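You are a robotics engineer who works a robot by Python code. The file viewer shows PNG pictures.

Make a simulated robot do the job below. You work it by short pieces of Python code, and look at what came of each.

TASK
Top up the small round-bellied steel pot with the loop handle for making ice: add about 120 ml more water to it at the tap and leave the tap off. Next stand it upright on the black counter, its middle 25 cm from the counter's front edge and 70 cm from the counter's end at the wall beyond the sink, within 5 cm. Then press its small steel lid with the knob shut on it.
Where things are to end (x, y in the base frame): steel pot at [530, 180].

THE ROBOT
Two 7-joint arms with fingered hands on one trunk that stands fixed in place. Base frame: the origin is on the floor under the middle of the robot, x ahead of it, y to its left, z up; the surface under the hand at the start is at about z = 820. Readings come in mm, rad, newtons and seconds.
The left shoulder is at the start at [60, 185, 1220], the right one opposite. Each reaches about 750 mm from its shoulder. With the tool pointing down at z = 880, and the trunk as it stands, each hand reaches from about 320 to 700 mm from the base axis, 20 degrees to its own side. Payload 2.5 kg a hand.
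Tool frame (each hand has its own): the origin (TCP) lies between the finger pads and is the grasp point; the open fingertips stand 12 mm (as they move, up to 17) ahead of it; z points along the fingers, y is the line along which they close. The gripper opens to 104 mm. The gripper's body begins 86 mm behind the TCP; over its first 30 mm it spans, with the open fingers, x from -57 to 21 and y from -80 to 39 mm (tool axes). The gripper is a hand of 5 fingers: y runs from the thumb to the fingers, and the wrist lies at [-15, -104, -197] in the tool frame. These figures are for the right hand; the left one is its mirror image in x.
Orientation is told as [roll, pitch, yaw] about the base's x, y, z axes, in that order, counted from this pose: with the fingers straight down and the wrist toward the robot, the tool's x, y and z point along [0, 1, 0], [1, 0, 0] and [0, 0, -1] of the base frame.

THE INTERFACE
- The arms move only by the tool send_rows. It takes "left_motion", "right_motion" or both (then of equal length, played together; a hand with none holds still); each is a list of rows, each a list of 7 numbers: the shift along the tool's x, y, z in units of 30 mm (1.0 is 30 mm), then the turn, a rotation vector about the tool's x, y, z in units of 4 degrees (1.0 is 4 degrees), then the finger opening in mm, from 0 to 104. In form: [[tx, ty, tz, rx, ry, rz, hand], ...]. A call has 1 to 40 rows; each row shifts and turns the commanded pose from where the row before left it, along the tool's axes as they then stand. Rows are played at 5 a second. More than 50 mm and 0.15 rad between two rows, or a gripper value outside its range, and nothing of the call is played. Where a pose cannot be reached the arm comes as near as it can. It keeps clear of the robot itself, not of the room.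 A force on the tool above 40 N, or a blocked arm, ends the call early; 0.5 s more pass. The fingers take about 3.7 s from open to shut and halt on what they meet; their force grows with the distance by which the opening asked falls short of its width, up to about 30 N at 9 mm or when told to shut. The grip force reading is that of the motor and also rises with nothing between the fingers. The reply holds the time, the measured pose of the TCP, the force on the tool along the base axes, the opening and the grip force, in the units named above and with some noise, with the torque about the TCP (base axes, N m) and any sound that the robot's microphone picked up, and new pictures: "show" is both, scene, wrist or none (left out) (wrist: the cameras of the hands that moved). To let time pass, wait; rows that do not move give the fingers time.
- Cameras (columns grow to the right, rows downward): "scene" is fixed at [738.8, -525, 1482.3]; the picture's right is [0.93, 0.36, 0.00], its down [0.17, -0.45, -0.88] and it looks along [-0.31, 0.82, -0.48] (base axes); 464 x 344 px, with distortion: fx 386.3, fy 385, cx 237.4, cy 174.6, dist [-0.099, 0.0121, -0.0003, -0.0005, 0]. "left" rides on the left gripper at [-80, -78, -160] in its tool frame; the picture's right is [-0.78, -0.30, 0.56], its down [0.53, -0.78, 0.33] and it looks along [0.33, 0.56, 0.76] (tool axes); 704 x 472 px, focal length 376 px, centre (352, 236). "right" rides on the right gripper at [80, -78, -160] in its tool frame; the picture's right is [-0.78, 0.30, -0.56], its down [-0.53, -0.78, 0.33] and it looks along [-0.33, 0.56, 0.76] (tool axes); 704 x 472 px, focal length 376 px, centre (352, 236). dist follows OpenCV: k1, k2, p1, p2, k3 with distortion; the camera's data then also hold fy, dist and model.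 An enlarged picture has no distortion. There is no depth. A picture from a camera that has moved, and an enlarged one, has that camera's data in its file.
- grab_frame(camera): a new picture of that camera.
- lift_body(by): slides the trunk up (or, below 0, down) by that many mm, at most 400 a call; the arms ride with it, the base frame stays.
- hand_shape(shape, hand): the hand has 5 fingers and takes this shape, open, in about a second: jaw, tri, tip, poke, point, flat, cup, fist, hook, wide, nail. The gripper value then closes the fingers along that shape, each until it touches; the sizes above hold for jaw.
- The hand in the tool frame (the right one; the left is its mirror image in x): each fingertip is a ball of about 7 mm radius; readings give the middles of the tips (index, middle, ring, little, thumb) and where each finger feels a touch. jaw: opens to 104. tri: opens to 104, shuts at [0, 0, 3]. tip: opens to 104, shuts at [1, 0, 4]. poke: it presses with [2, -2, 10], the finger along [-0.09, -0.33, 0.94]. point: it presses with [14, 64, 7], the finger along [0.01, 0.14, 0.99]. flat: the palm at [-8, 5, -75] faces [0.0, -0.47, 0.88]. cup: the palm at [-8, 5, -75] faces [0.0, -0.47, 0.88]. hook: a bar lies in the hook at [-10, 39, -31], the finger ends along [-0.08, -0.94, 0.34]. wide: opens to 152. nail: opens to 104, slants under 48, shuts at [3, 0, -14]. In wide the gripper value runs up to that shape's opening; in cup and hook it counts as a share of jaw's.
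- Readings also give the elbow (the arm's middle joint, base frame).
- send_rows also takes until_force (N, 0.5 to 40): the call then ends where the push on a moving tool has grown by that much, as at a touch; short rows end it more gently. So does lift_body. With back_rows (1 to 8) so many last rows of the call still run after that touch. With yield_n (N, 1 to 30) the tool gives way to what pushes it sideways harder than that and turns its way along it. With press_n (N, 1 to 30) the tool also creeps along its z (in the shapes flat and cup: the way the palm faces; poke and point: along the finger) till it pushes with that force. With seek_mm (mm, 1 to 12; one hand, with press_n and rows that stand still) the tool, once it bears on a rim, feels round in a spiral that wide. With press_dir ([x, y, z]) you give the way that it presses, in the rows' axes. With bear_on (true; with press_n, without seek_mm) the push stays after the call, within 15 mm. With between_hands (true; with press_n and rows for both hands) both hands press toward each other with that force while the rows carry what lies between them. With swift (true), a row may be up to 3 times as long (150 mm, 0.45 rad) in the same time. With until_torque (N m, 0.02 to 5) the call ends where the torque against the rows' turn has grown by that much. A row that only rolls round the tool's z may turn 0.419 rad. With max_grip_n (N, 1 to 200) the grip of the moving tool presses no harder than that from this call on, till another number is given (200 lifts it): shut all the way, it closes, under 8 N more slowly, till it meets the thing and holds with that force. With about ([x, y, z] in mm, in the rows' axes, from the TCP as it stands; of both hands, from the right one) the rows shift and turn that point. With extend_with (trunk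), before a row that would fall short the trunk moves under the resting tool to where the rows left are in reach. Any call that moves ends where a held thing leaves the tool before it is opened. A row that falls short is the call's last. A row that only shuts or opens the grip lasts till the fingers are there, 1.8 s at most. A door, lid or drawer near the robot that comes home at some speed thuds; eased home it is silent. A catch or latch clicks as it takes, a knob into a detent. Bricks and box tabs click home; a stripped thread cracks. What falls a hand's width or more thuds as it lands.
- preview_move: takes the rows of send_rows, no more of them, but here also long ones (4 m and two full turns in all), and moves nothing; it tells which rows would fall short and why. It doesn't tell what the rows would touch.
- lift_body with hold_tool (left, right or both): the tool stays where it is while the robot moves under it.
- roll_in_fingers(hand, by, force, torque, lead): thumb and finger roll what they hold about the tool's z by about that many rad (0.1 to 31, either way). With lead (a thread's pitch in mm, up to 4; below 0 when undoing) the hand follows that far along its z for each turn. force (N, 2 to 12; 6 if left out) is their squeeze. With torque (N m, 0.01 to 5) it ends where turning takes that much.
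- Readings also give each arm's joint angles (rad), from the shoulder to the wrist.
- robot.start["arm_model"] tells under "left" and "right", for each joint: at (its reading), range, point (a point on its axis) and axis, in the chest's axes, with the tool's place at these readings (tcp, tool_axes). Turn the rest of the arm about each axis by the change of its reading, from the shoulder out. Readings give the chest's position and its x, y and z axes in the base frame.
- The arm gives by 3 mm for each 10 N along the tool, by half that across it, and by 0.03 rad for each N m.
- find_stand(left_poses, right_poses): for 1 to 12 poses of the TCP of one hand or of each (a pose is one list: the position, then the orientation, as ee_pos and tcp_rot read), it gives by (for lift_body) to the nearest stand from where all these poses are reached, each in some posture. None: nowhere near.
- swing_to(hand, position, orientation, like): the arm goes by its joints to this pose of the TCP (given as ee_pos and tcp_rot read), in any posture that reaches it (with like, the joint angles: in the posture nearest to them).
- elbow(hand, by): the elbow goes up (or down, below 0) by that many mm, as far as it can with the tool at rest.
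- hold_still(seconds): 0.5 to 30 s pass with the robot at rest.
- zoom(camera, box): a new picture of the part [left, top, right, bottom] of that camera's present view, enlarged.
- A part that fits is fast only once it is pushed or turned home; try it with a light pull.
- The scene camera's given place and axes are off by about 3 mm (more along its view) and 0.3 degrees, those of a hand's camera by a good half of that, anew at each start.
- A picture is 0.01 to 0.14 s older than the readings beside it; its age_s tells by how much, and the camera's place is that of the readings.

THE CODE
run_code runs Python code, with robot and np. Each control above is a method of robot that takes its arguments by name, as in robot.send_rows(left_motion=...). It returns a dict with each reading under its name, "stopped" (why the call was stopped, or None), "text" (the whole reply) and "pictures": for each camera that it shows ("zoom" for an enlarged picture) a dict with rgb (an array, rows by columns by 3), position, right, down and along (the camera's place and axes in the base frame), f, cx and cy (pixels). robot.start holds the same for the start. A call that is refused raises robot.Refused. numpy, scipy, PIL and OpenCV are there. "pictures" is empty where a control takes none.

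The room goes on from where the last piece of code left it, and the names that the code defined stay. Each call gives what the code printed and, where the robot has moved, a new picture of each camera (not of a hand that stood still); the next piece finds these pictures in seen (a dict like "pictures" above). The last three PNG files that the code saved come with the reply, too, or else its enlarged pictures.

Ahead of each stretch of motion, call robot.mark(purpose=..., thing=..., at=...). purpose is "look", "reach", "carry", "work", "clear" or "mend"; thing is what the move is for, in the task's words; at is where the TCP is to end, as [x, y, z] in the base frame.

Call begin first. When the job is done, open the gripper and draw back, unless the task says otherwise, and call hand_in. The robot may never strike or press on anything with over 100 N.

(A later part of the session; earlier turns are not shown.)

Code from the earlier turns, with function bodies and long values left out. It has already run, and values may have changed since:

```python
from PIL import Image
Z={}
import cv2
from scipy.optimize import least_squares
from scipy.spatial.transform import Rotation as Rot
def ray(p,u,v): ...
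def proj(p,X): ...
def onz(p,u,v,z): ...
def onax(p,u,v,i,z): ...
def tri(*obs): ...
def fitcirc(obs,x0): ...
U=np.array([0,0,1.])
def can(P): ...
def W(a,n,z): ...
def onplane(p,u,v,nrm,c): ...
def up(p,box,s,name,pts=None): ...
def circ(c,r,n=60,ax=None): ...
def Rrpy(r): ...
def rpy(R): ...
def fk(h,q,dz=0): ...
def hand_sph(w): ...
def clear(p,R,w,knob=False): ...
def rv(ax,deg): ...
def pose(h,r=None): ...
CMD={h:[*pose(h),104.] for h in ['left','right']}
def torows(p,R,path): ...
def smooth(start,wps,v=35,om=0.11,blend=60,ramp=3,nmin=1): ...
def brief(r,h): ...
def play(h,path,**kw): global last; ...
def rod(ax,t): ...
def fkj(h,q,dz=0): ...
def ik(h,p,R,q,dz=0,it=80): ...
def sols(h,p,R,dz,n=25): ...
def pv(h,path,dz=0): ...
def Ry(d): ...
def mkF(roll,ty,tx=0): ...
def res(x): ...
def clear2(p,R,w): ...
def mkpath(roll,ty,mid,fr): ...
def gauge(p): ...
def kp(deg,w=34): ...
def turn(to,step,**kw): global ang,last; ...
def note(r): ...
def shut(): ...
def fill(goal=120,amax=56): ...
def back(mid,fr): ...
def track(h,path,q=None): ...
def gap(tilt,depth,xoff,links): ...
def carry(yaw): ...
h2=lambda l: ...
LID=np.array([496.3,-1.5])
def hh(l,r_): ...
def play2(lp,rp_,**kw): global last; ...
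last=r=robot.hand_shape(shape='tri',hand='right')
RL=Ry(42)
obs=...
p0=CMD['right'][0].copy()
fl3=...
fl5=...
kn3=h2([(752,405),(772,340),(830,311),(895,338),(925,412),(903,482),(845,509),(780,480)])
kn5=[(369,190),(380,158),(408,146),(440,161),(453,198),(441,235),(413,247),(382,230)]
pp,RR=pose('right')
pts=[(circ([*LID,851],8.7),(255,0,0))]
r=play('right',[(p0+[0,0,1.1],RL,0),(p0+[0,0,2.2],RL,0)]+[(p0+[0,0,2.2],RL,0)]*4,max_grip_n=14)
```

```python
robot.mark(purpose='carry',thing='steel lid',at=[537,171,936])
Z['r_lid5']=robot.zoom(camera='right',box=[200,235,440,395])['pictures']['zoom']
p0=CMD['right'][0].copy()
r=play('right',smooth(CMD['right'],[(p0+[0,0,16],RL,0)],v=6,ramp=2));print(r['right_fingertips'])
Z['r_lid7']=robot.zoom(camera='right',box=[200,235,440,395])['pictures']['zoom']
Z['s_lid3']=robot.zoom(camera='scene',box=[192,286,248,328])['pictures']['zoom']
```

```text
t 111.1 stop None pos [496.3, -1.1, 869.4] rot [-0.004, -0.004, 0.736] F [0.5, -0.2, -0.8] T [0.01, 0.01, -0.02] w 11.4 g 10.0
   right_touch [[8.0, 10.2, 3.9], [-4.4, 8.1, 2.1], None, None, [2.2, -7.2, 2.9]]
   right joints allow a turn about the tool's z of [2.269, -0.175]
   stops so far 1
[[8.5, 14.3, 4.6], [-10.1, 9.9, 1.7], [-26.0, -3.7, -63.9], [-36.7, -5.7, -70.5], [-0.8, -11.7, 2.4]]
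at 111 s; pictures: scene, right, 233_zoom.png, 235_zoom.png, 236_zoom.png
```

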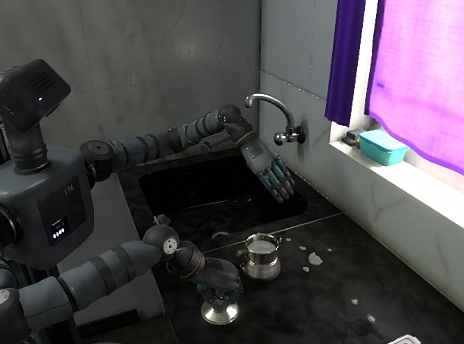

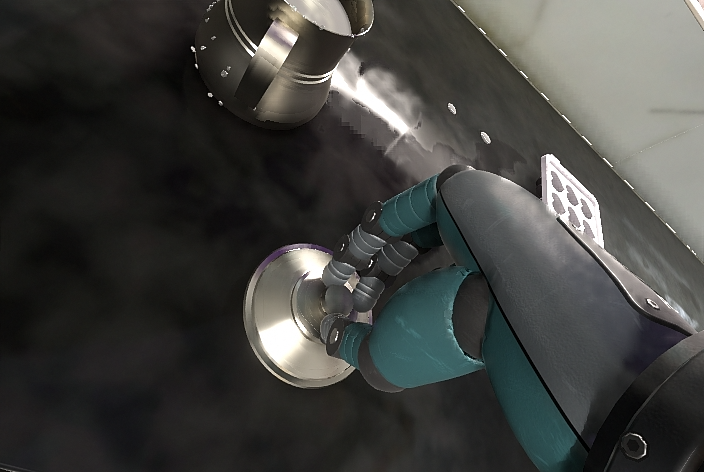

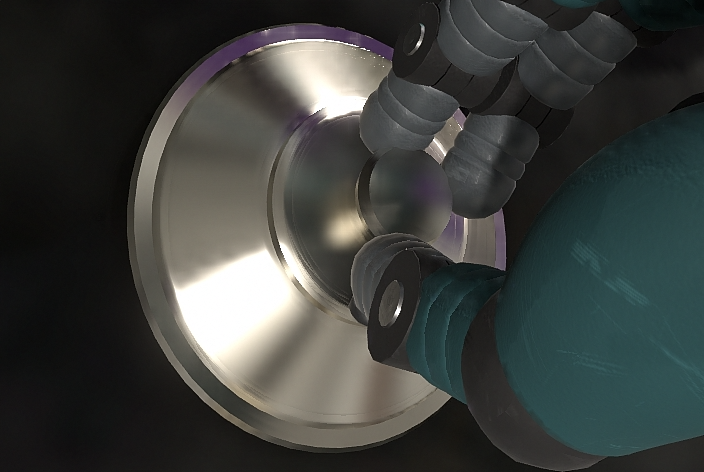

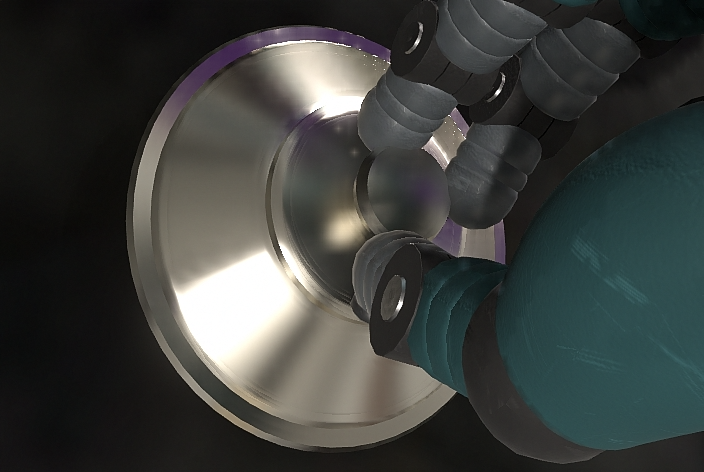

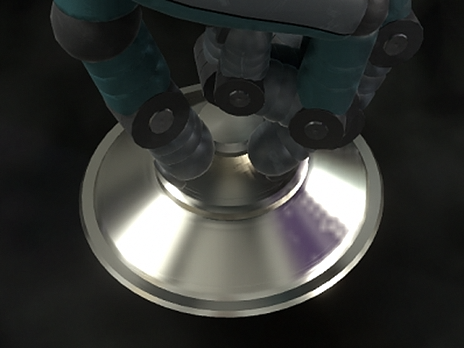

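```python
RQ=Ry(36);HL=np.array([538,171.5,955.])-RQ@[1.3,1,0]+[2,1,0]
pth=smooth(CMD['right'],[(np.array([505,45,962.]),Ry(40),0),(HL+[-3,-15,10],RQ,0),(HL,RQ,0)],v=26,ramp=3,blend=30);pv('right',pth)
print([p.round().tolist() for p,_,_ in pth],min(hh(CMD['left'],x) for x in pth))
r=play('right',pth);print(r['right_fingertips'],r['right_joint angles'])
def look3():
    Z['s']=robot.zoom(camera='scene',box=[230,216,294,264])['pictures']['zoom']
    Z['l']=robot.zoom(camera='left',box=[310,0,505,130])['pictures']['zoom']
    Z['r']=robot.zoom(camera='right',box=[160,230,430,410])['pictures']['zoom']
    up(Z['s'],(0,0,464,348),2,'a.png');up(Z['l'],(0,0,704,472),2,'b.png');up(Z['r'],(0,0,704,472),2,'c.png')
look3()
```

```text
every row is in reach
[[497.0, 1.0, 876.0], [498.0, 9.0, 891.0], [500.0, 19.0, 912.0], [502.0, 30.0, 933.0], [505.0, 43.0, 951.0], [510.0, 61.0, 961.0], [516.0, 83.0, 963.0], [523.0, 106.0, 964.0], [529.0, 129.0, 964.0], [535.0, 151.0, 963.0], [539.0, 166.0, 958.0], [540.0, 171.0, 955.0]] 63.480018401257794
t 114.2 stop None pos [540.3, 169.9, 954.9] rot [-0.004, -0.006, 0.634] F [-0.7, 0.0, -0.6] T [-0.03, -0.02, -0.01] w 11.9 g 10.2
   right_touch [[8.1, 10.5, 4.3], [-4.2, 9.0, 3.0], None, None, [2.5, -7.0, 3.7]]
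   right joints allow a turn about the tool's z of [0.349, -0.175]
   stops so far 1
[[10.6, 13.6, 3.9], [-9.3, 10.0, 3.0], [-26.0, -3.7, -63.9], [-36.7, -5.7, -70.5], [0.5, -12.7, 1.8]] [1.824, -0.206, -1.506, 0.798, -1.665, 1.148, -2.716]
at 114 s; pictures: scene, right, a.png, b.png, c.png
```

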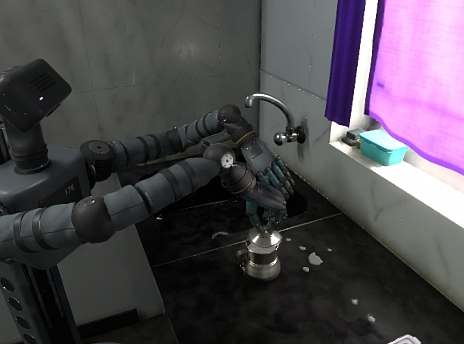

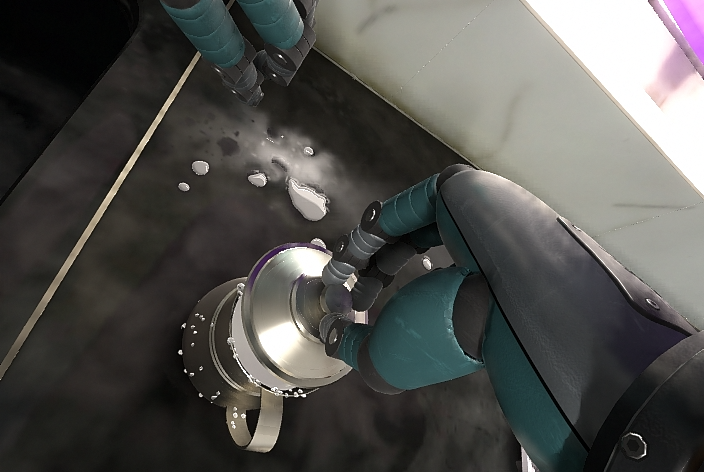

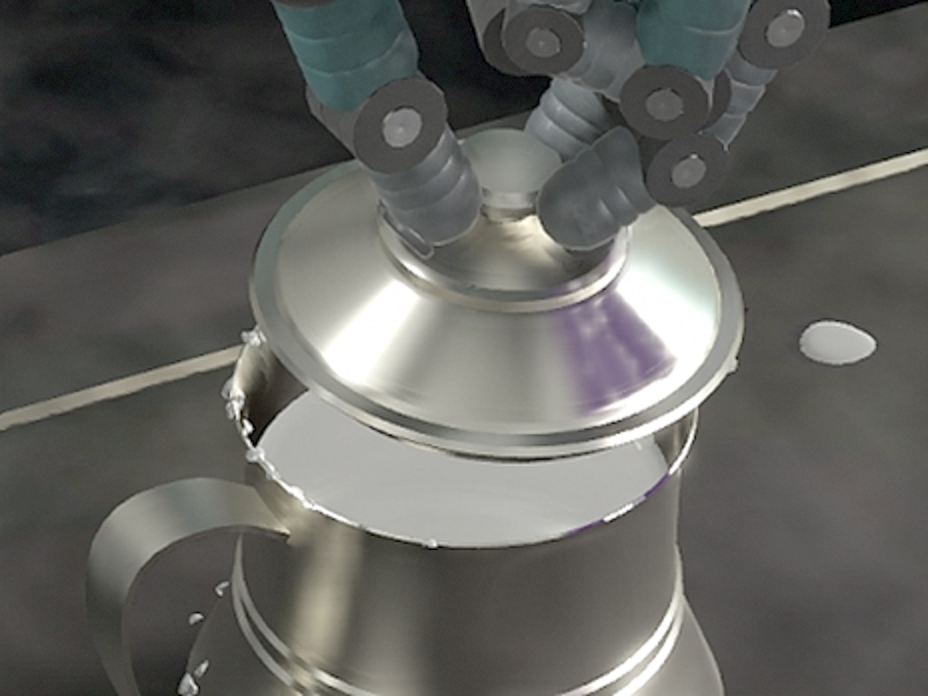

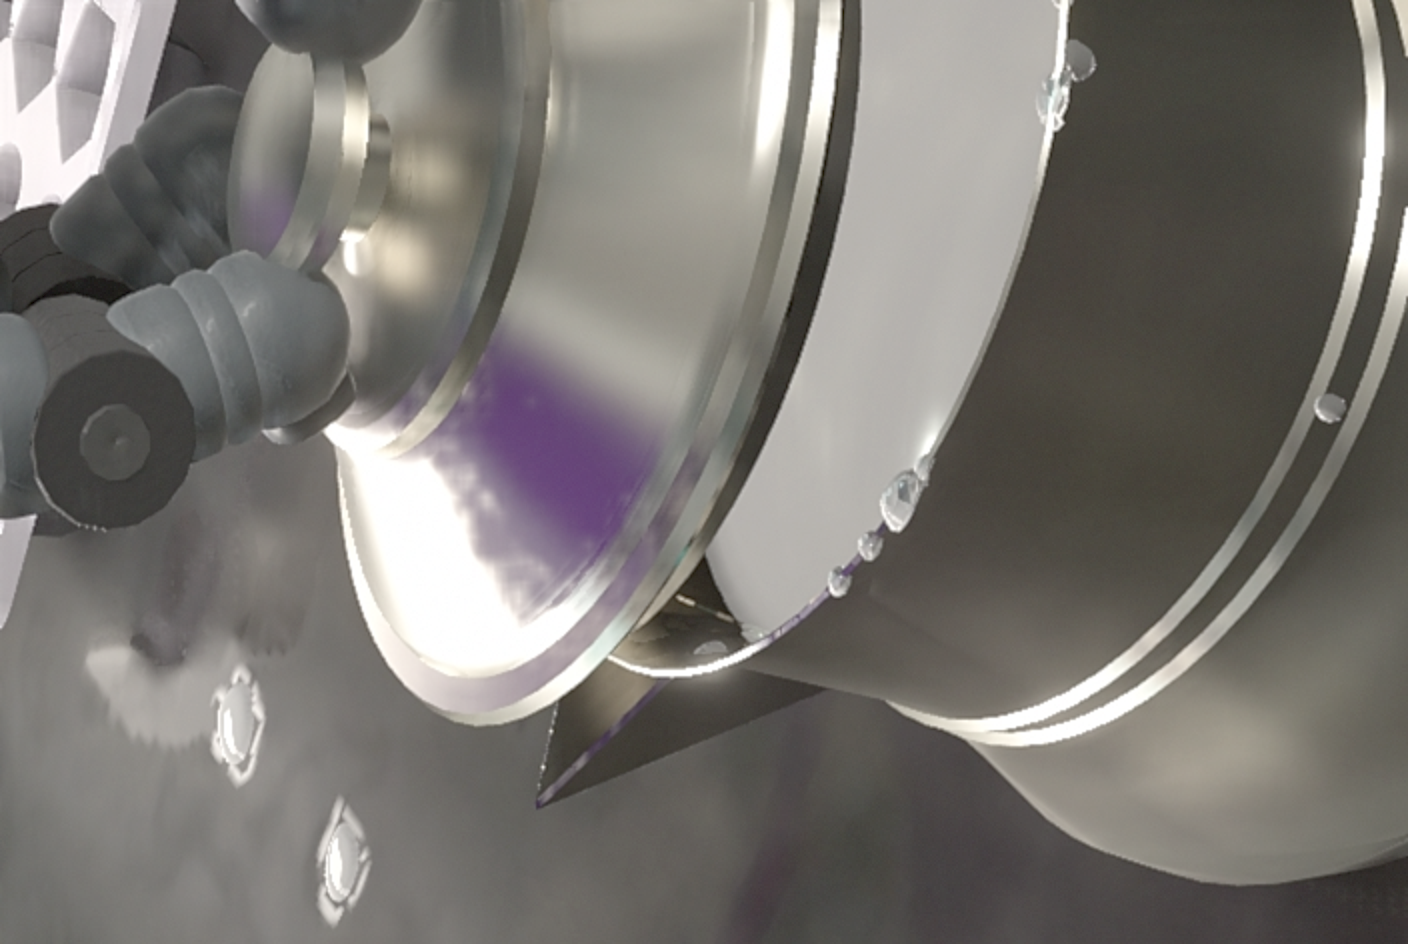

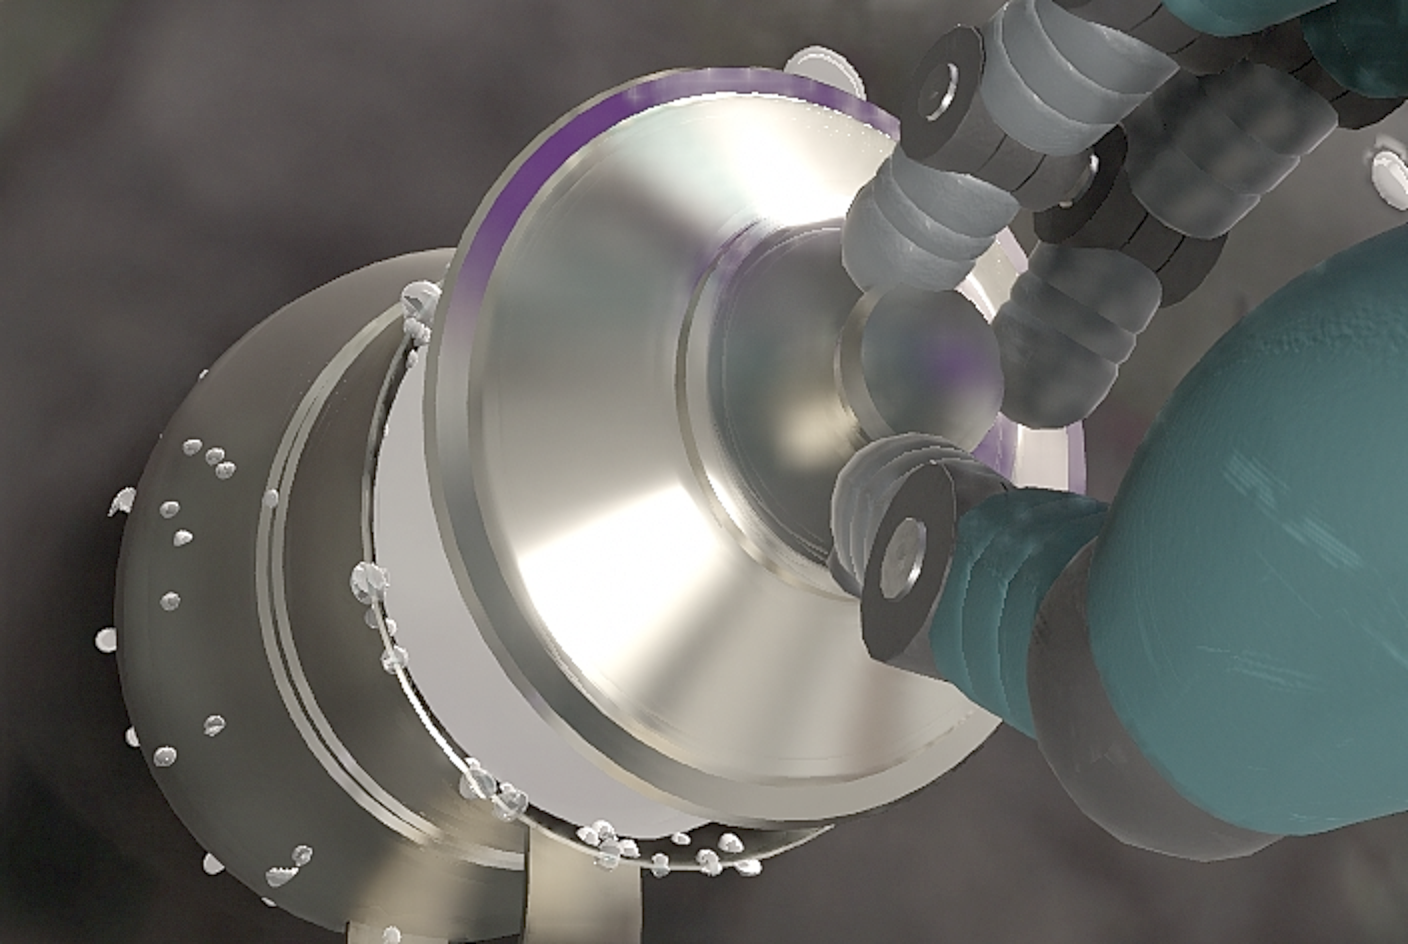

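```python
rimo={'s':(Z['s'],h2([(232,392),(246,448),(285,492),(350,526),(420,544),(480,547),(560,536),(620,513),(675,470),(697,420)])),
'l':(Z['l'],h2([(612,660),(670,678),(740,660),(800,622),(950,425),(1005,300),(1048,170),(1068,30)])),
'r':(Z['r'],h2([(400,343),(375,400),(362,480),(364,545),(400,685),(445,757),(560,845),(640,866),(690,872),(780,853),(828,829)]))}
lo={'s':h2([(252,315),(280,362),(340,410),(420,440),(500,451),(580,445),(660,421),(720,378),(742,335)]),
'l':h2([(480,726),(540,711),(620,648),(690,556),(750,432),(800,270),(828,130),(841,10)]),
'r':h2([(600,95),(520,152),(460,240),(428,350),(424,450),(445,560),(490,655),(560,738),(650,798),(740,825),(820,823)])}
hi={'s':h2([(254,265),(285,205),(345,164),(690,217),(730,265)]),
'l':h2([(341,500),(355,590),(390,670),(430,708),(530,692),(600,630),(670,535),(730,410),(778,260),(807,120),(820,10)]),
'r':h2([(720,68),(800,78),(880,108),(1080,440),(1085,480),(980,738),(900,793),(780,818),(650,788),(520,675),(455,545),(436,410),(470,245),(560,130)])}
PC=np.array([537,170.5,905.5]);cams={}
for k,(p,l) in rimo.items():
    ex={'s':obs[0],'l':obs[2]}.get(k);oo=[(p,l)]+([ex] if ex else [])
    s=least_squares(lambda x:[np.hypot(*(onz(pp_,u,v,x[2])[:2]-x[:2]))-39.1 for pp_,ll in oo for u,v in ll]+[(x[2]-905.5)*.05],[537,170,905.5]);print(k,s.x,np.std(s.fun))
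    cams[k]=dict(p);cams[k]['position']=p['position']+PC-s.x
def res(x,tilt=True):
    n=np.array([x[4],x[5],1.]) if tilt else U;n=n/np.linalg.norm(n);o=[]
    for D,h in ((hi,0),(lo,-x[6])):
        cc=x[:3]+h*n
        for k in D:
            o+=[np.linalg.norm(onplane(cams[k],u,v,n,cc@n)-cc)-x[3] for u,v in D[k]]
    return o
for t in (True,False):
    s=least_squares(res,[540,171,925,40.3,0,0,2],args=(t,));print(s.x[:3]-PC,s.x[3:],np.std(s.fun))
```

```text
s [532.363 179.07  897.254] 0.3699427882237601
l [533.284 170.424 907.874] 0.525278616258525
r [534.453 168.178 907.868] 0.1335431752487268
[ 3.479  4.49  20.426] [40.373  0.049 -0.     2.09 ] 0.4852868044411858
[ 3.629  4.148 20.737] [39.944 -0.008  0.     2.127] 1.0889139721514385
at 114 s; pictures: none, as the robot has not moved
```

```python
def warp(src,dst):
    M=np.array([[dst['f']/src['f'],0,dst['cx']-src['cx']*dst['f']/src['f']],[0,dst['f']/src['f'],dst['cy']-src['cy']*dst['f']/src['f']]])
    return cv2.warpAffine(src['rgb'],M,(704,472))
g0=cv2.cvtColor(warp(Z['r_lid5'],Z['r']),cv2.COLOR_RGB2GRAY);g1=cv2.cvtColor(Z['r']['rgb'],cv2.COLOR_RGB2GRAY)
Image.fromarray(((np.dstack([g0,g1,g1])[10:440,190:570]/255)**.6*255).astype(np.uint8)).resize((950,1075),Image.BICUBIC).save('a.png')
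for k,(p,l) in rimo.items():
    ex={'s':obs[0],'l':obs[2]}.get(k);oo=[(p,l)]+([ex] if ex else [])
    s=least_squares(lambda x:[np.hypot(*(onz(pp_,u,v,906)[:2]-x[:2]))-x[2] for pp_,ll in oo for u,v in ll],[537,170,39]);print(k,s.x,np.std(s.fun))
    s=least_squares(lambda x:[np.hypot(*(onz(p,u,v,906)[:2]-x[:2]))-{'s':38.5,'l':39.4,'r':39.4}[k] for u,v in l],[537,170]);print(k,s.x,np.std(s.fun))
    cams[k]['position']=p['position']+PC-[*s.x,906]
for t in (True,False):
    s=least_squares(res,[540,171,925,40.3,0,0,2],args=(t,));print(s.x[:3]-PC,s.x[3:],np.std(s.fun))
    if t: sl=s.x
print(tri((cams['s'],511/2,164/2),(cams['l'],271/2,160/2),(cams['r'],933/2,368/2)),sl[:3])
```

```text
s [535.453 168.532  38.494] 0.3635822789515745
s [535.41  168.295] 0.27854163487270345
l [535.665 168.733  39.577] 0.5452189876494935
l [535.669 168.737] 0.14649828641314072
r [535.441 168.016  39.478] 0.13640390912483732
r [535.343 167.988] 0.13822106789934638
[ 3.546  4.574 20.62 ] [40.458  0.042  0.006  2.037] 0.6207830304156421
[ 3.665  4.35  20.768] [40.081 -0.257  0.     1.972] 1.0254374541163647
(array([542.9, 174.5, 951.2]), [0.4, 0.3, 0.1]) [540.546 175.074 926.12 ]
at 114 s; pictures: a.png
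```

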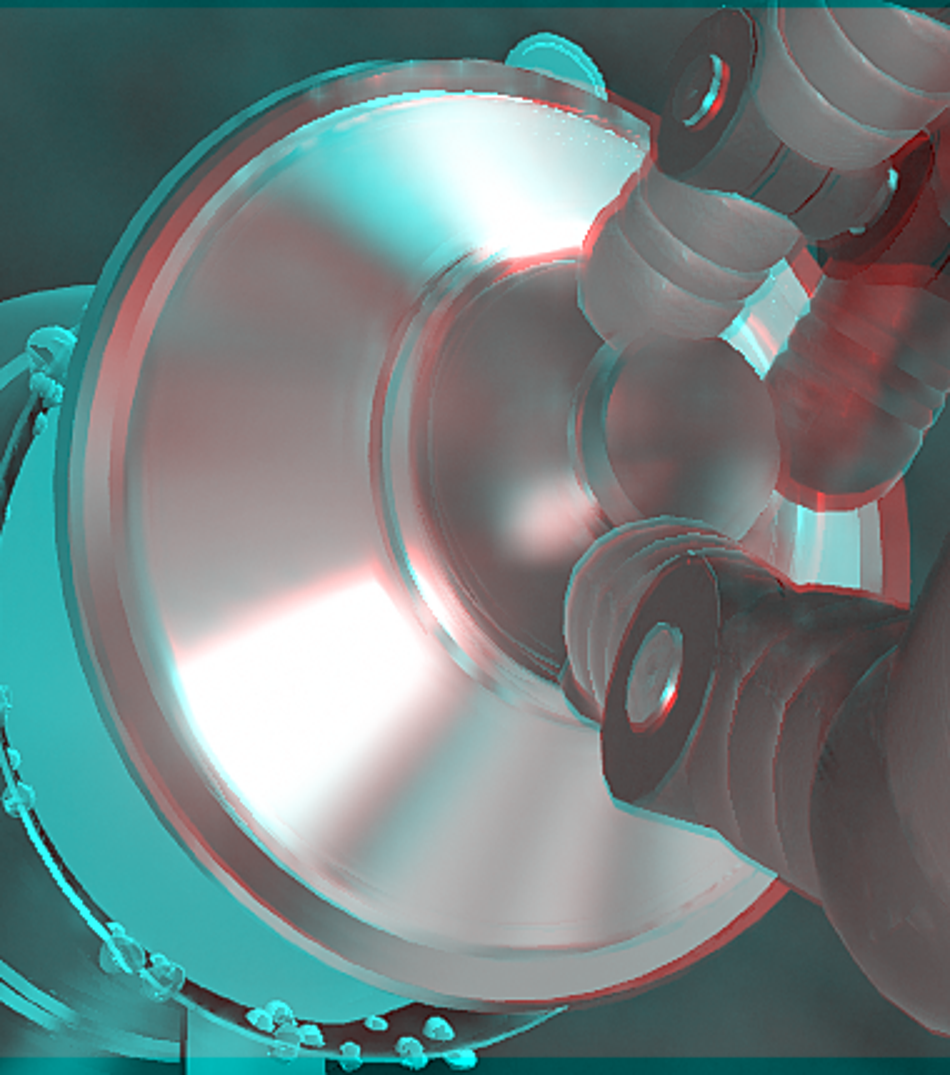

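```python
RQ2=Rot.from_rotvec([0.002,-0.043,0]).as_matrix()@RQ
H2=CMD['right'][0]+[-4.8,-4.4,-7]
pth=smooth(CMD['right'],[(H2,RQ2,0)],v=5,om=.02,ramp=1.5);pv('right',pth+[(H2-[0,0,20],RQ2,0)])
r=play('right',pth)
err=np.array([540.3-4.8,169.9-4.4])-pose('right')[0][:2];print('err',err)
H3=H2+[*(err*.6),0]
r=play('right',[(H3-[0,0,1.5*i],RQ2,0) for i in range(1,11)],until_force=3);print(r['right_fingertips'])
look3()
```

```text
every row is in reach
t 115.3 stop None pos [533.8, 163.4, 947.7] rot [-0.021, -0.036, 0.632] F [-0.4, -0.4, -0.3] T [0.03, 0.02, 0.02] w 11.9 g 10.1
   right_touch [[8.2, 9.9, 3.8], [-3.9, 8.4, 2.9], None, None, [2.4, -7.3, 3.5]]
   right joints allow a turn about the tool's z of [0.524, -0.175]
   stops so far 1
err [1.7 2.1]
t 117.5 stop stopped in row 8 (right hand): the force on the tool changed by as much as was asked; the commanded pose now lies on the row's line, as far along as the tool got pos [535.7, 166.2, 939.3] rot [-0.021, -0.036, 0.632] F [0.3, -1.2, 0.6] T [-0.01, 0.04, 0.03] w 11.1 g 11.8
   right_touch [[8.2, 10.0, 3.5], [-4.0, 7.3, 2.3], None, None, [2.7, -9.4, 3.9]]
   right joints allow a turn about the tool's z of [0.524, -0.175]
   stops so far 1
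   stopped in row 8 (right hand) the force on the tool changed by as much as was asked; the commanded pose now lies on the row's line, as far along as the tool got
[[10.6, 13.6, 3.9], [-9.2, 9.3, 2.8], [-26.0, -3.7, -63.9], [-36.7, -5.7, -70.5], [0.5, -12.7, 1.8]]
at 118 s; pictures: scene, right, a.png, b.png, c.png
```

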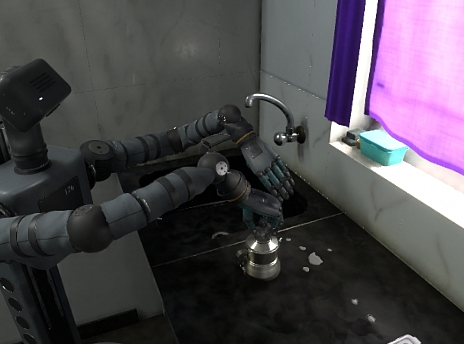

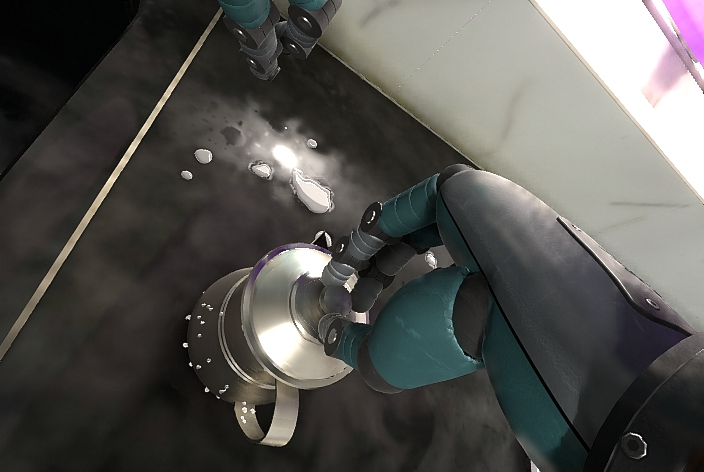

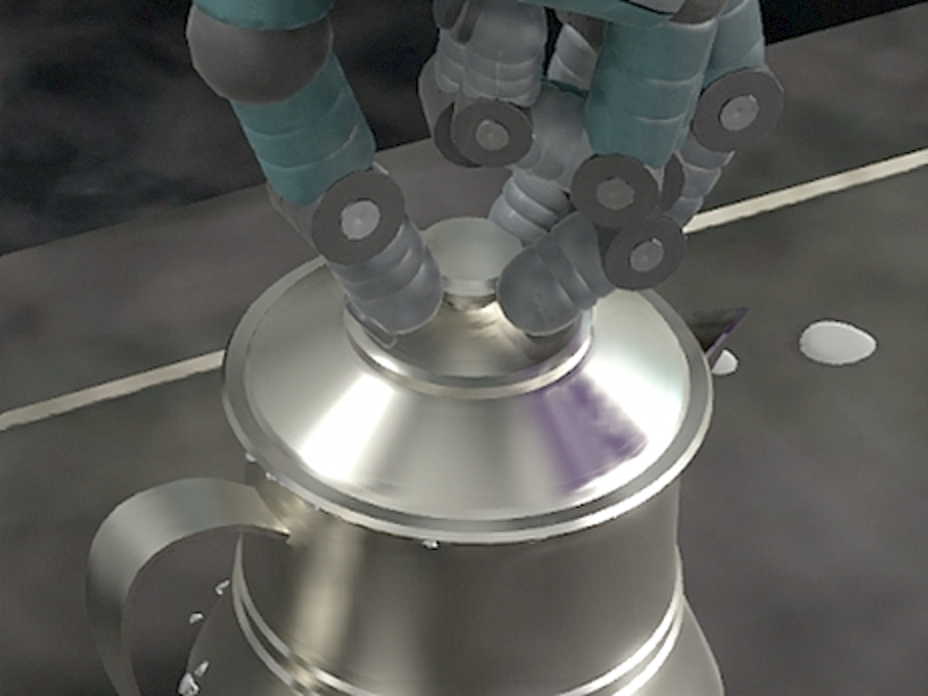

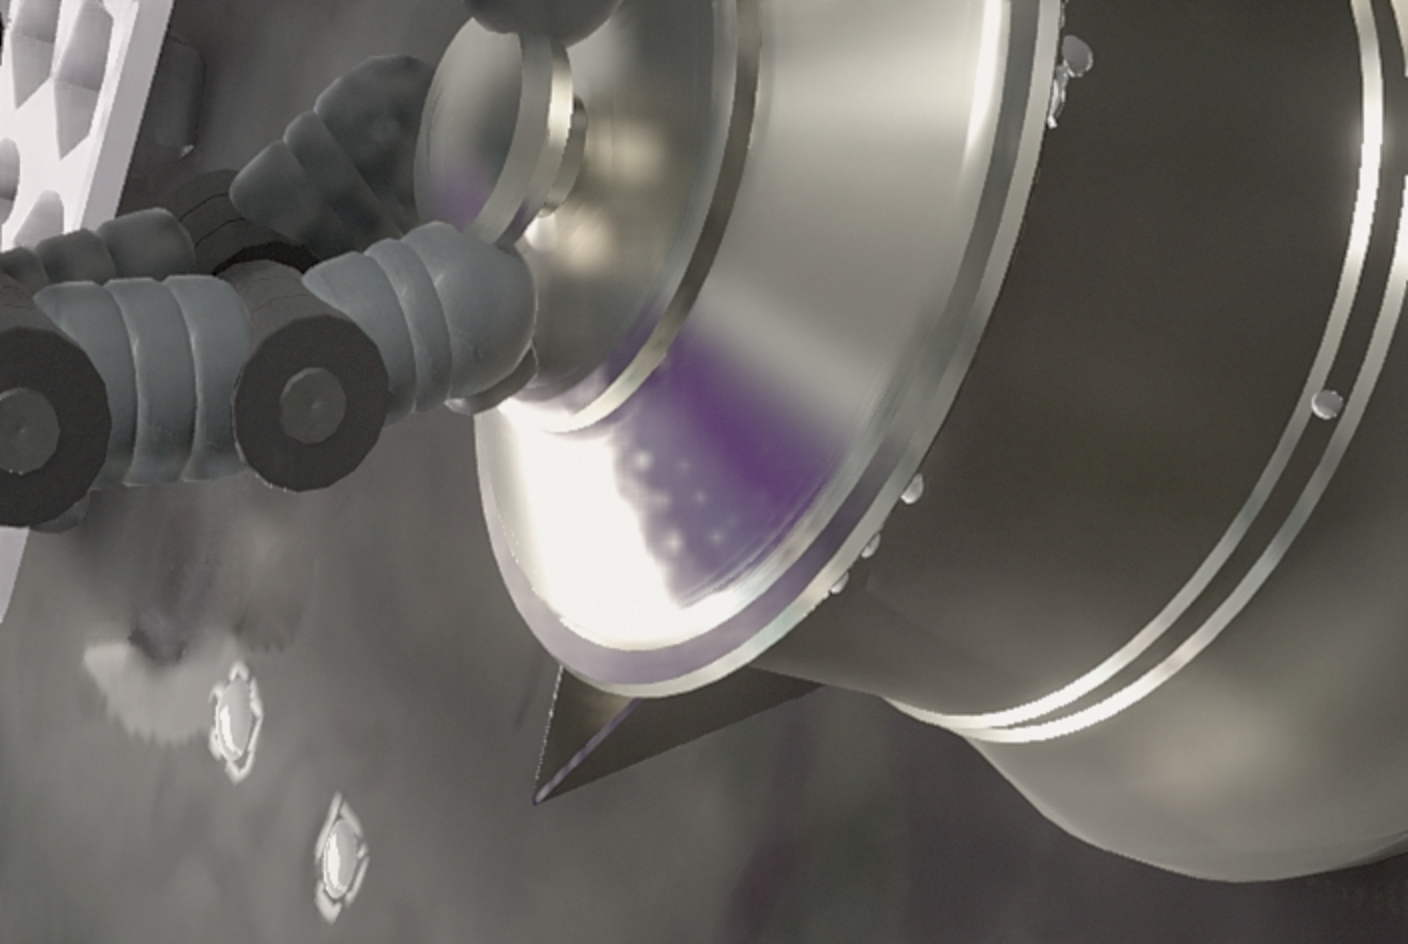

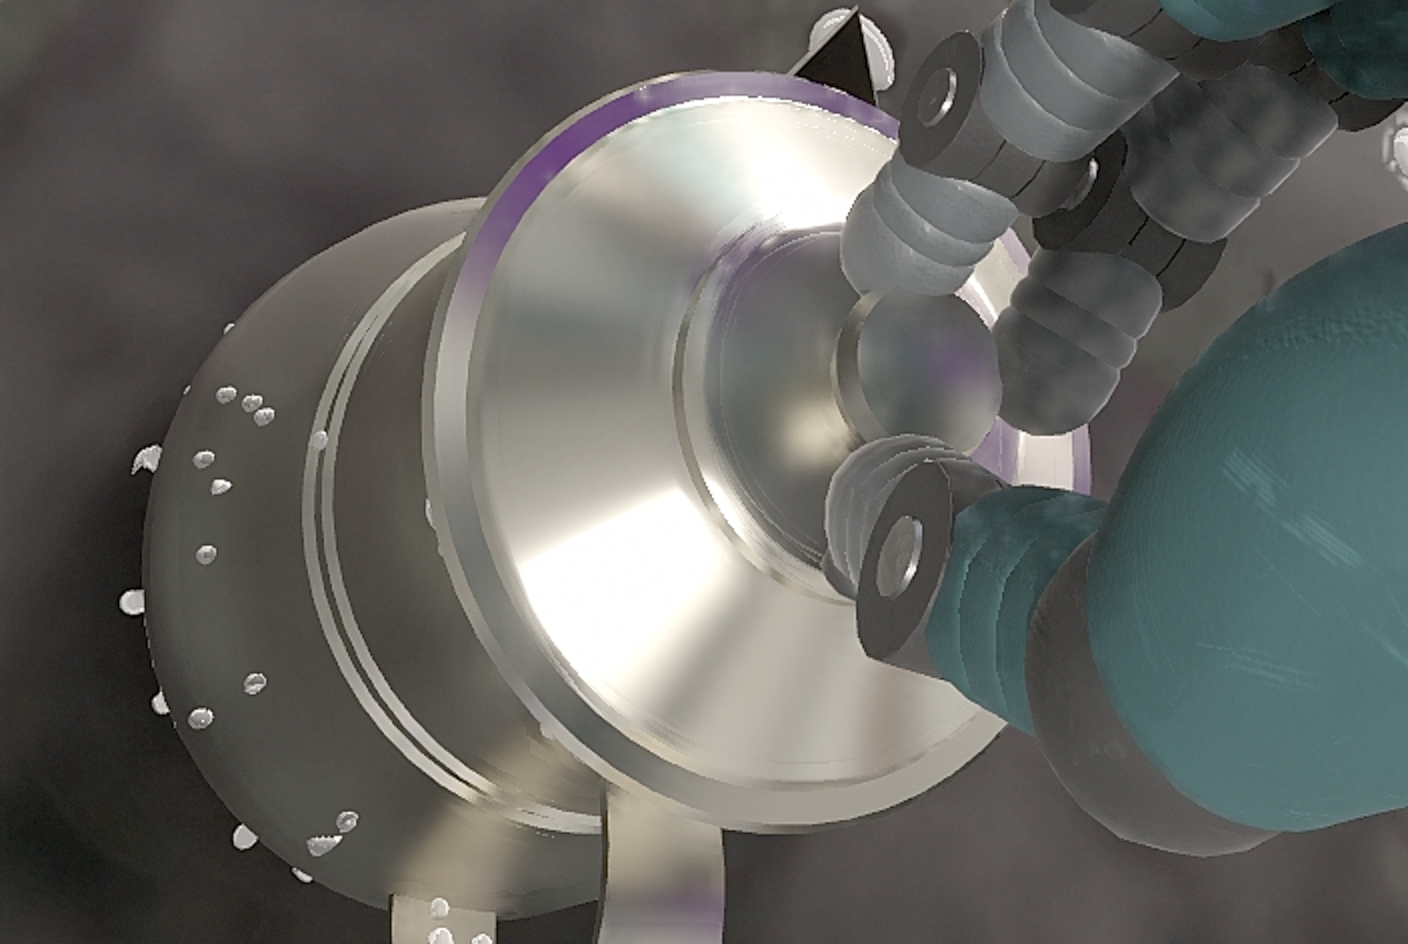

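```python
robot.mark(purpose='work',thing='steel lid',at=[536,166,935])
Zpre={k:Z[k] for k in 'slr'}
Rn=pose('right')[1]
last=r=robot.send_rows(right_motion=[[0,0,0,0,0,0,0]]*10,press_n=20,press_dir=[float(x) for x in Rn.T@[0,0,-1]]);brief(r,'right');print(r['right_fingertips'])
CMD['right']=[*pose('right'),0]
look3()
```

```text
t 119.7 stop None pos [534.2, 167.6, 937.1] rot [-0.024, -0.046, 0.63] F [-3.2, -2.8, 19.6] T [0.04, 0.16, -0.01] w 11.4 g 14.1
   left_mean force [-0.07, 0.02, 0.2]
   right_mean force [-2.42, -2.84, 16.88]
   right_touch [[8.0, 11.2, 7.2], [-3.8, 6.6, 1.8], None, None, [1.7, -10.8, 7.2]]
   right joints allow a turn about the tool's z of [0.524, -0.175]
   heard snap
   stops so far 1
[[9.0, 13.1, 4.3], [-9.2, 9.3, 2.8], [-26.0, -3.7, -63.9], [-36.7, -5.7, -70.5], [0.5, -12.7, 1.8]]
at 120 s; pictures: scene, a.png, b.png, c.png
```

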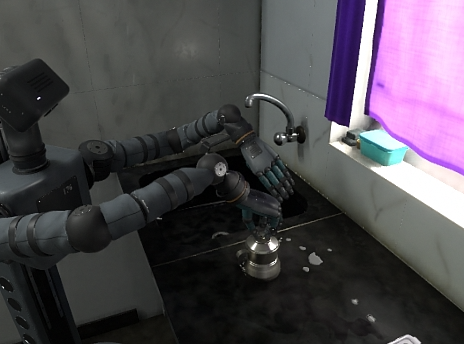

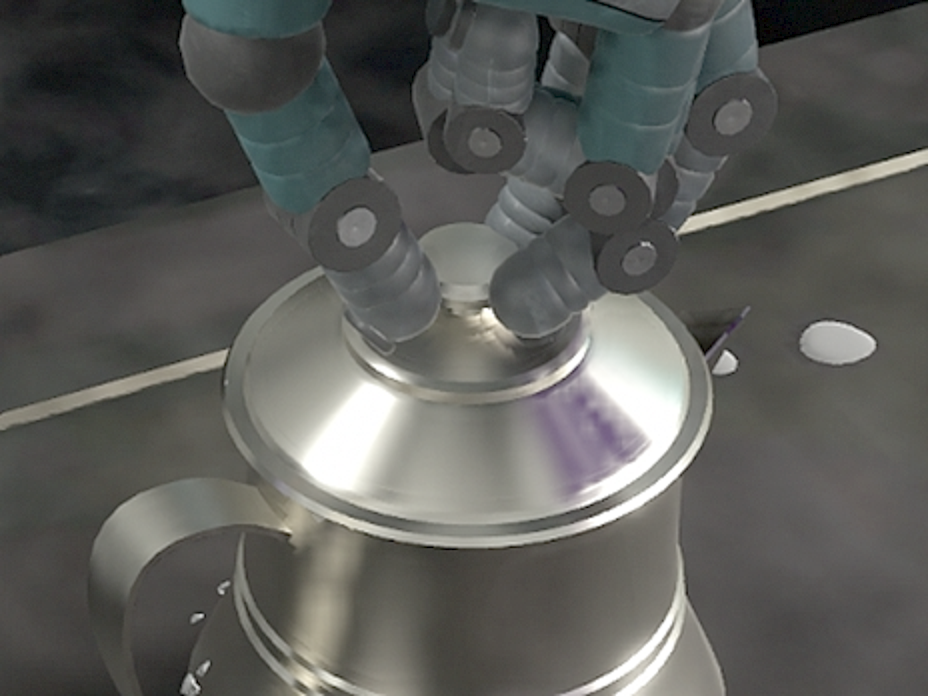

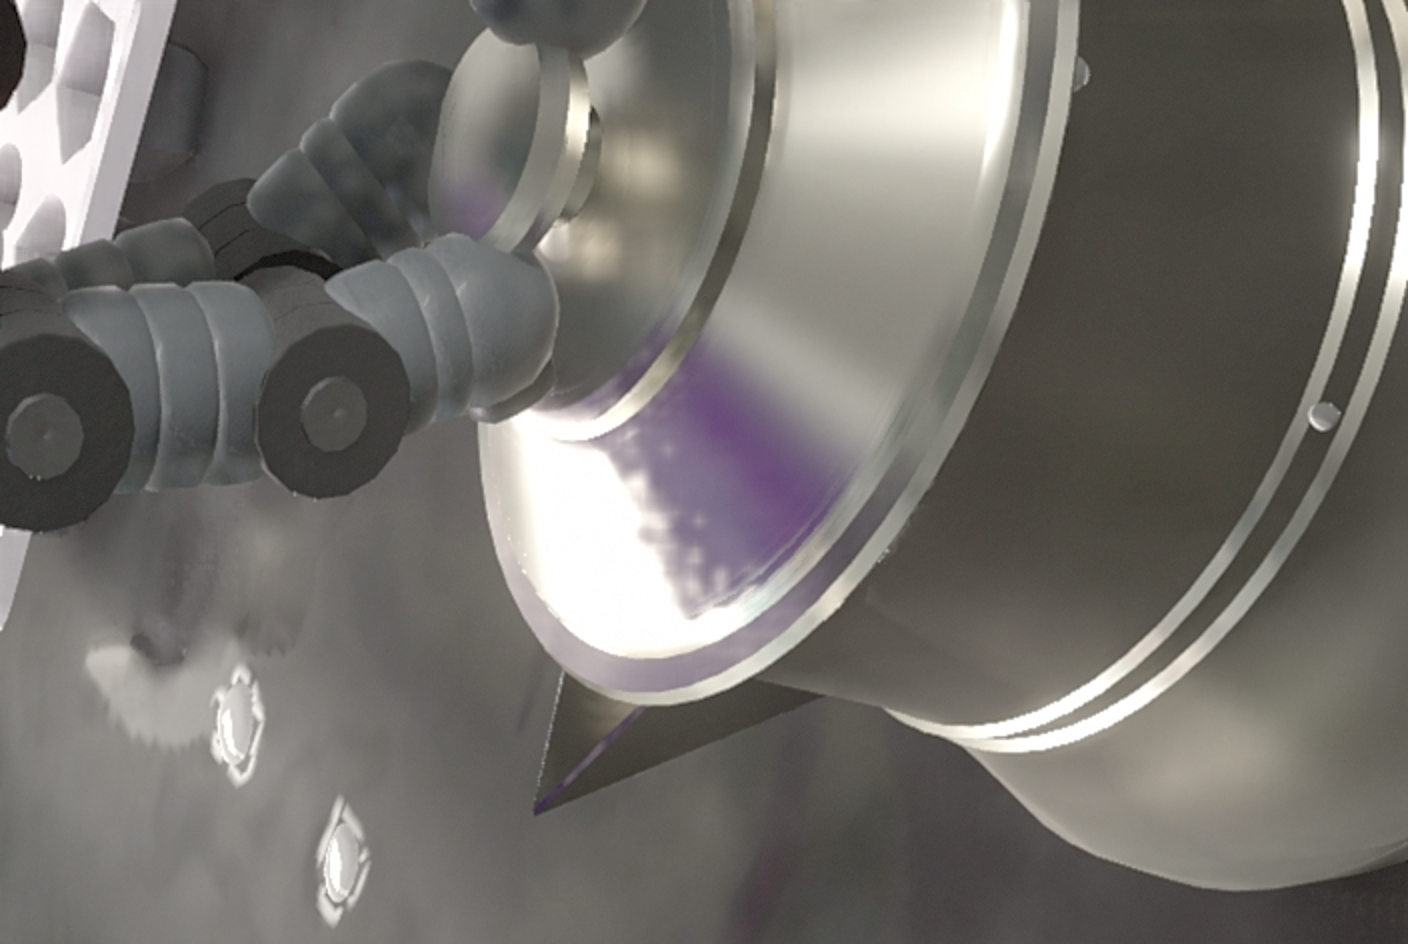

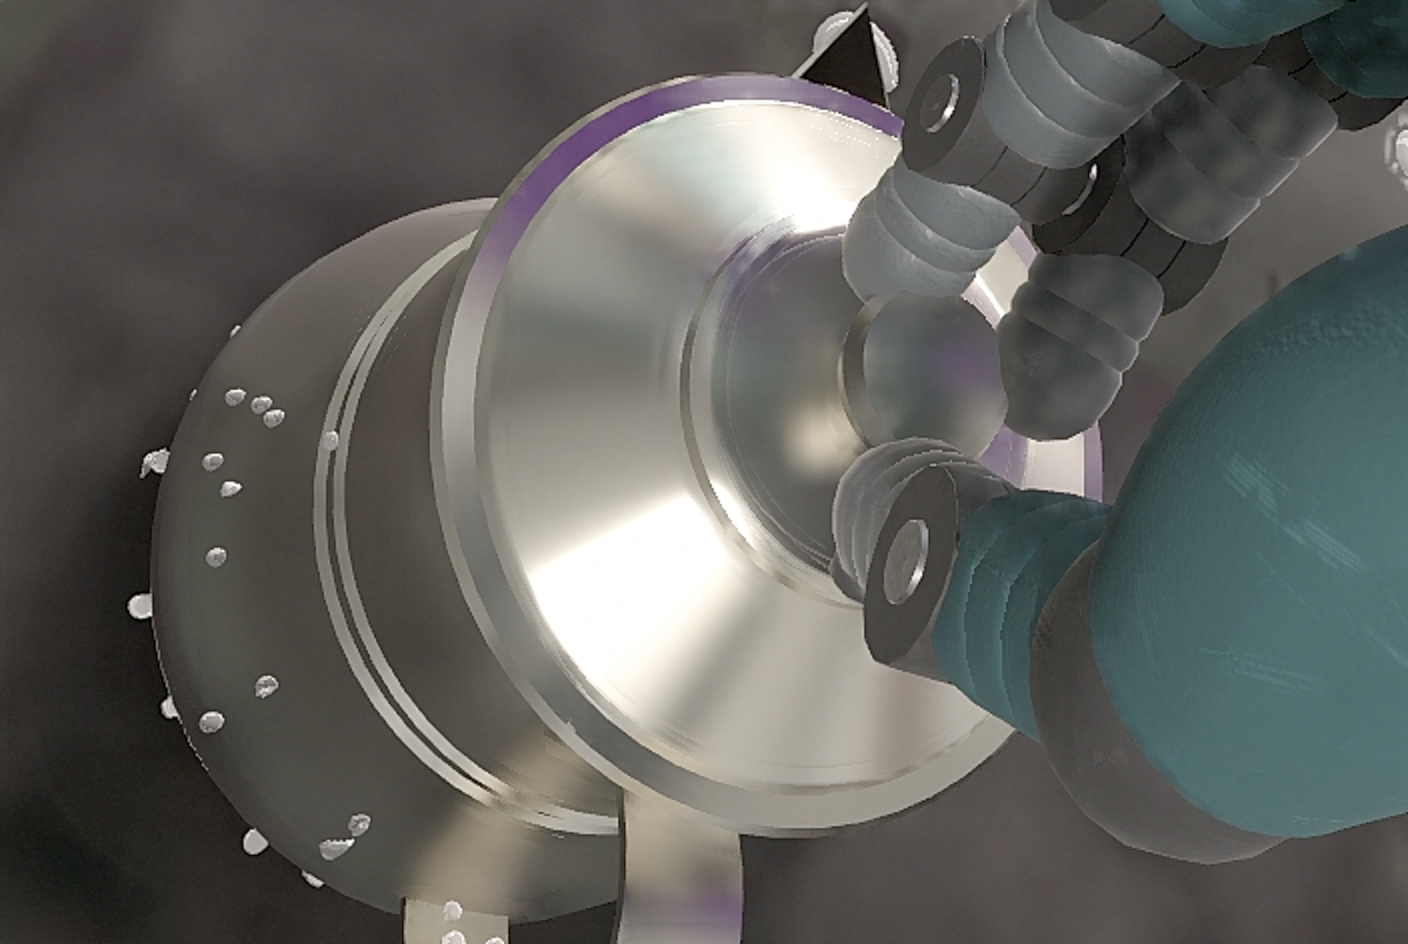

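```python
Rn=pose('right')[1];z0=pose('right')[0][2];step=1.0
for i in range(7):
    d=[float(x) for x in Rn.T@[0,0,step]/30]
    last=r=robot.send_rows(right_motion=[d+[0,0,0,0]]+[[0]*7]*3)
    fz=(r['right_mean force'][2]+r['right_ft_force'][2])/2;print(step,r['right_ee_pos'],r['right_mean force'],r['right_ft_force'],r['right_width'],r.get('heard'),r['stopped'])
    if fz<-1.7 or r['right_ee_pos'][2]>z0+5 or r['stopped']: break
    step=float(np.clip((fz+2)*.3,.6,4))
CMD['right']=[*pose('right'),0]
Z['l']=robot.zoom(camera='left',box=[310,0,505,130])['pictures']['zoom']
```

```text
1.0 [534.3, 167.5, 937.3] [-2.82, -1.97, 16.6] [-2.8, -3.1, 17.6] 11.2 None None
4.0 [534.6, 167.5, 937.4] [-2.63, -2.68, 10.89] [-2.3, -2.8, 10.7] 11.2 None None
3.8385 [534.8, 166.8, 937.0] [-1.36, -1.65, 4.55] [-0.7, -2.4, 4.4] 10.9 None None
1.9425 [536.5, 166.3, 937.3] [-0.82, -2.04, 1.91] [0.1, -1.8, 1.8] 10.8 None None
1.1564999999999999 [536.3, 166.5, 937.4] [0.06, -1.16, -1.06] [0.4, -2.4, -1.1] 12.0 None None
0.6 [536.4, 166.8, 939.9] [-0.55, -0.43, -0.14] [0.7, -1.1, -0.9] 11.8 pop None
0.6 [536.4, 166.7, 939.6] [-0.09, -0.22, 0.43] [-0.2, 0.7, 0.5] 11.7 None None
at 126 s; pictures: scene, 263_zoom.png
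```

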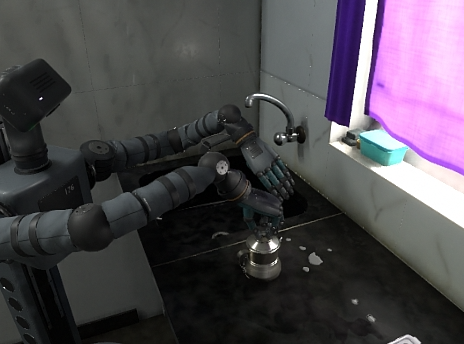

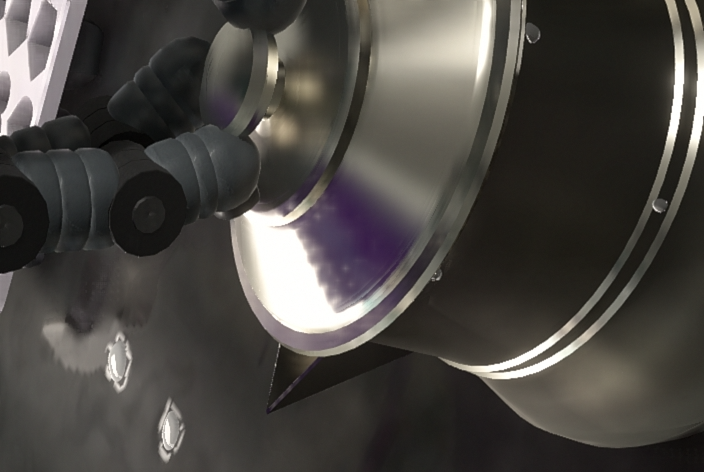

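```python
robot.mark(purpose='work',thing='steel lid',at=[536,166,937])
p0,Rn=pose('right');CMD['right']=[p0,Rn,0]
r=play('right',smooth(CMD['right'],[(p0+[0,0,9],Rn,0)],v=5,ramp=1.5))
r=play('right',[(p0+[0,-.4,9-1.5*i],Rn,0) for i in range(1,10)],until_force=3)
if r['right_ee_pos'][2]<941:
    Rn=pose('right')[1]
    last=r=robot.send_rows(right_motion=[[0,0,0,0,0,0,0]]*12,press_n=25,press_dir=[float(x) for x in Rn.T@[0,0,-1]]);brief(r,'right');print(r['right_fingertips'])
look3()
```

```text
t 127.1 stop None pos [536.0, 168.1, 948.3] rot [-0.028, -0.039, 0.628] F [0.4, -0.4, -0.8] T [0.0, 0.0, 0.0] w 11.0 g 10.0
   right_touch [[6.9, 10.2, 4.2], [-4.5, 7.7, 1.6], None, None, [2.0, -6.6, 3.0]]
   right joints allow a turn about the tool's z of [0.524, -0.175]
   stops so far 1
t 129.4 stop stopped in row 9 (right hand): the force on the tool changed by as much as was asked; the commanded pose now lies on the row's line, as far along as the tool got pos [536.5, 165.8, 937.9] rot [-0.028, -0.039, 0.628] F [0.5, 0.5, 0.3] T [0.05, -0.03, -0.03] w 10.2 g 13.0
   right_touch [[7.6, 10.2, 4.9], [-3.3, 6.7, 1.0], None, None, [0.6, -7.4, 2.6]]
   right joints allow a turn about the tool's z of [0.524, -0.175]
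   stops so far 1
   stopped in row 9 (right hand) the force on the tool changed by as much as was asked; the commanded pose now lies on the row's line, as far along as the tool got
t 132.0 stop None pos [535.1, 167.4, 938.5] rot [-0.02, -0.05, 0.629] F [-2.9, -2.1, 24.2] T [0.0, 0.18, 0.01] w 9.5 g 13.9
   left_mean force [0.09, -0.05, 0.0]
   right_mean force [-2.07, -1.44, 21.22]
   right_touch [[9.2, 11.7, 7.8], [-5.3, 6.2, 2.2], None, None, [0.7, -11.4, 8.6]]
   right joints allow a turn about the tool's z of [0.524, -0.175]
   heard snap
   stops so far 1
[[8.6, 14.2, 5.3], [-10.2, 8.3, 1.8], [-26.0, -3.7, -63.9], [-36.7, -5.7, -70.5], [-0.7, -11.0, 2.5]]
at 132 s; pictures: scene, a.png, b.png, c.png
```

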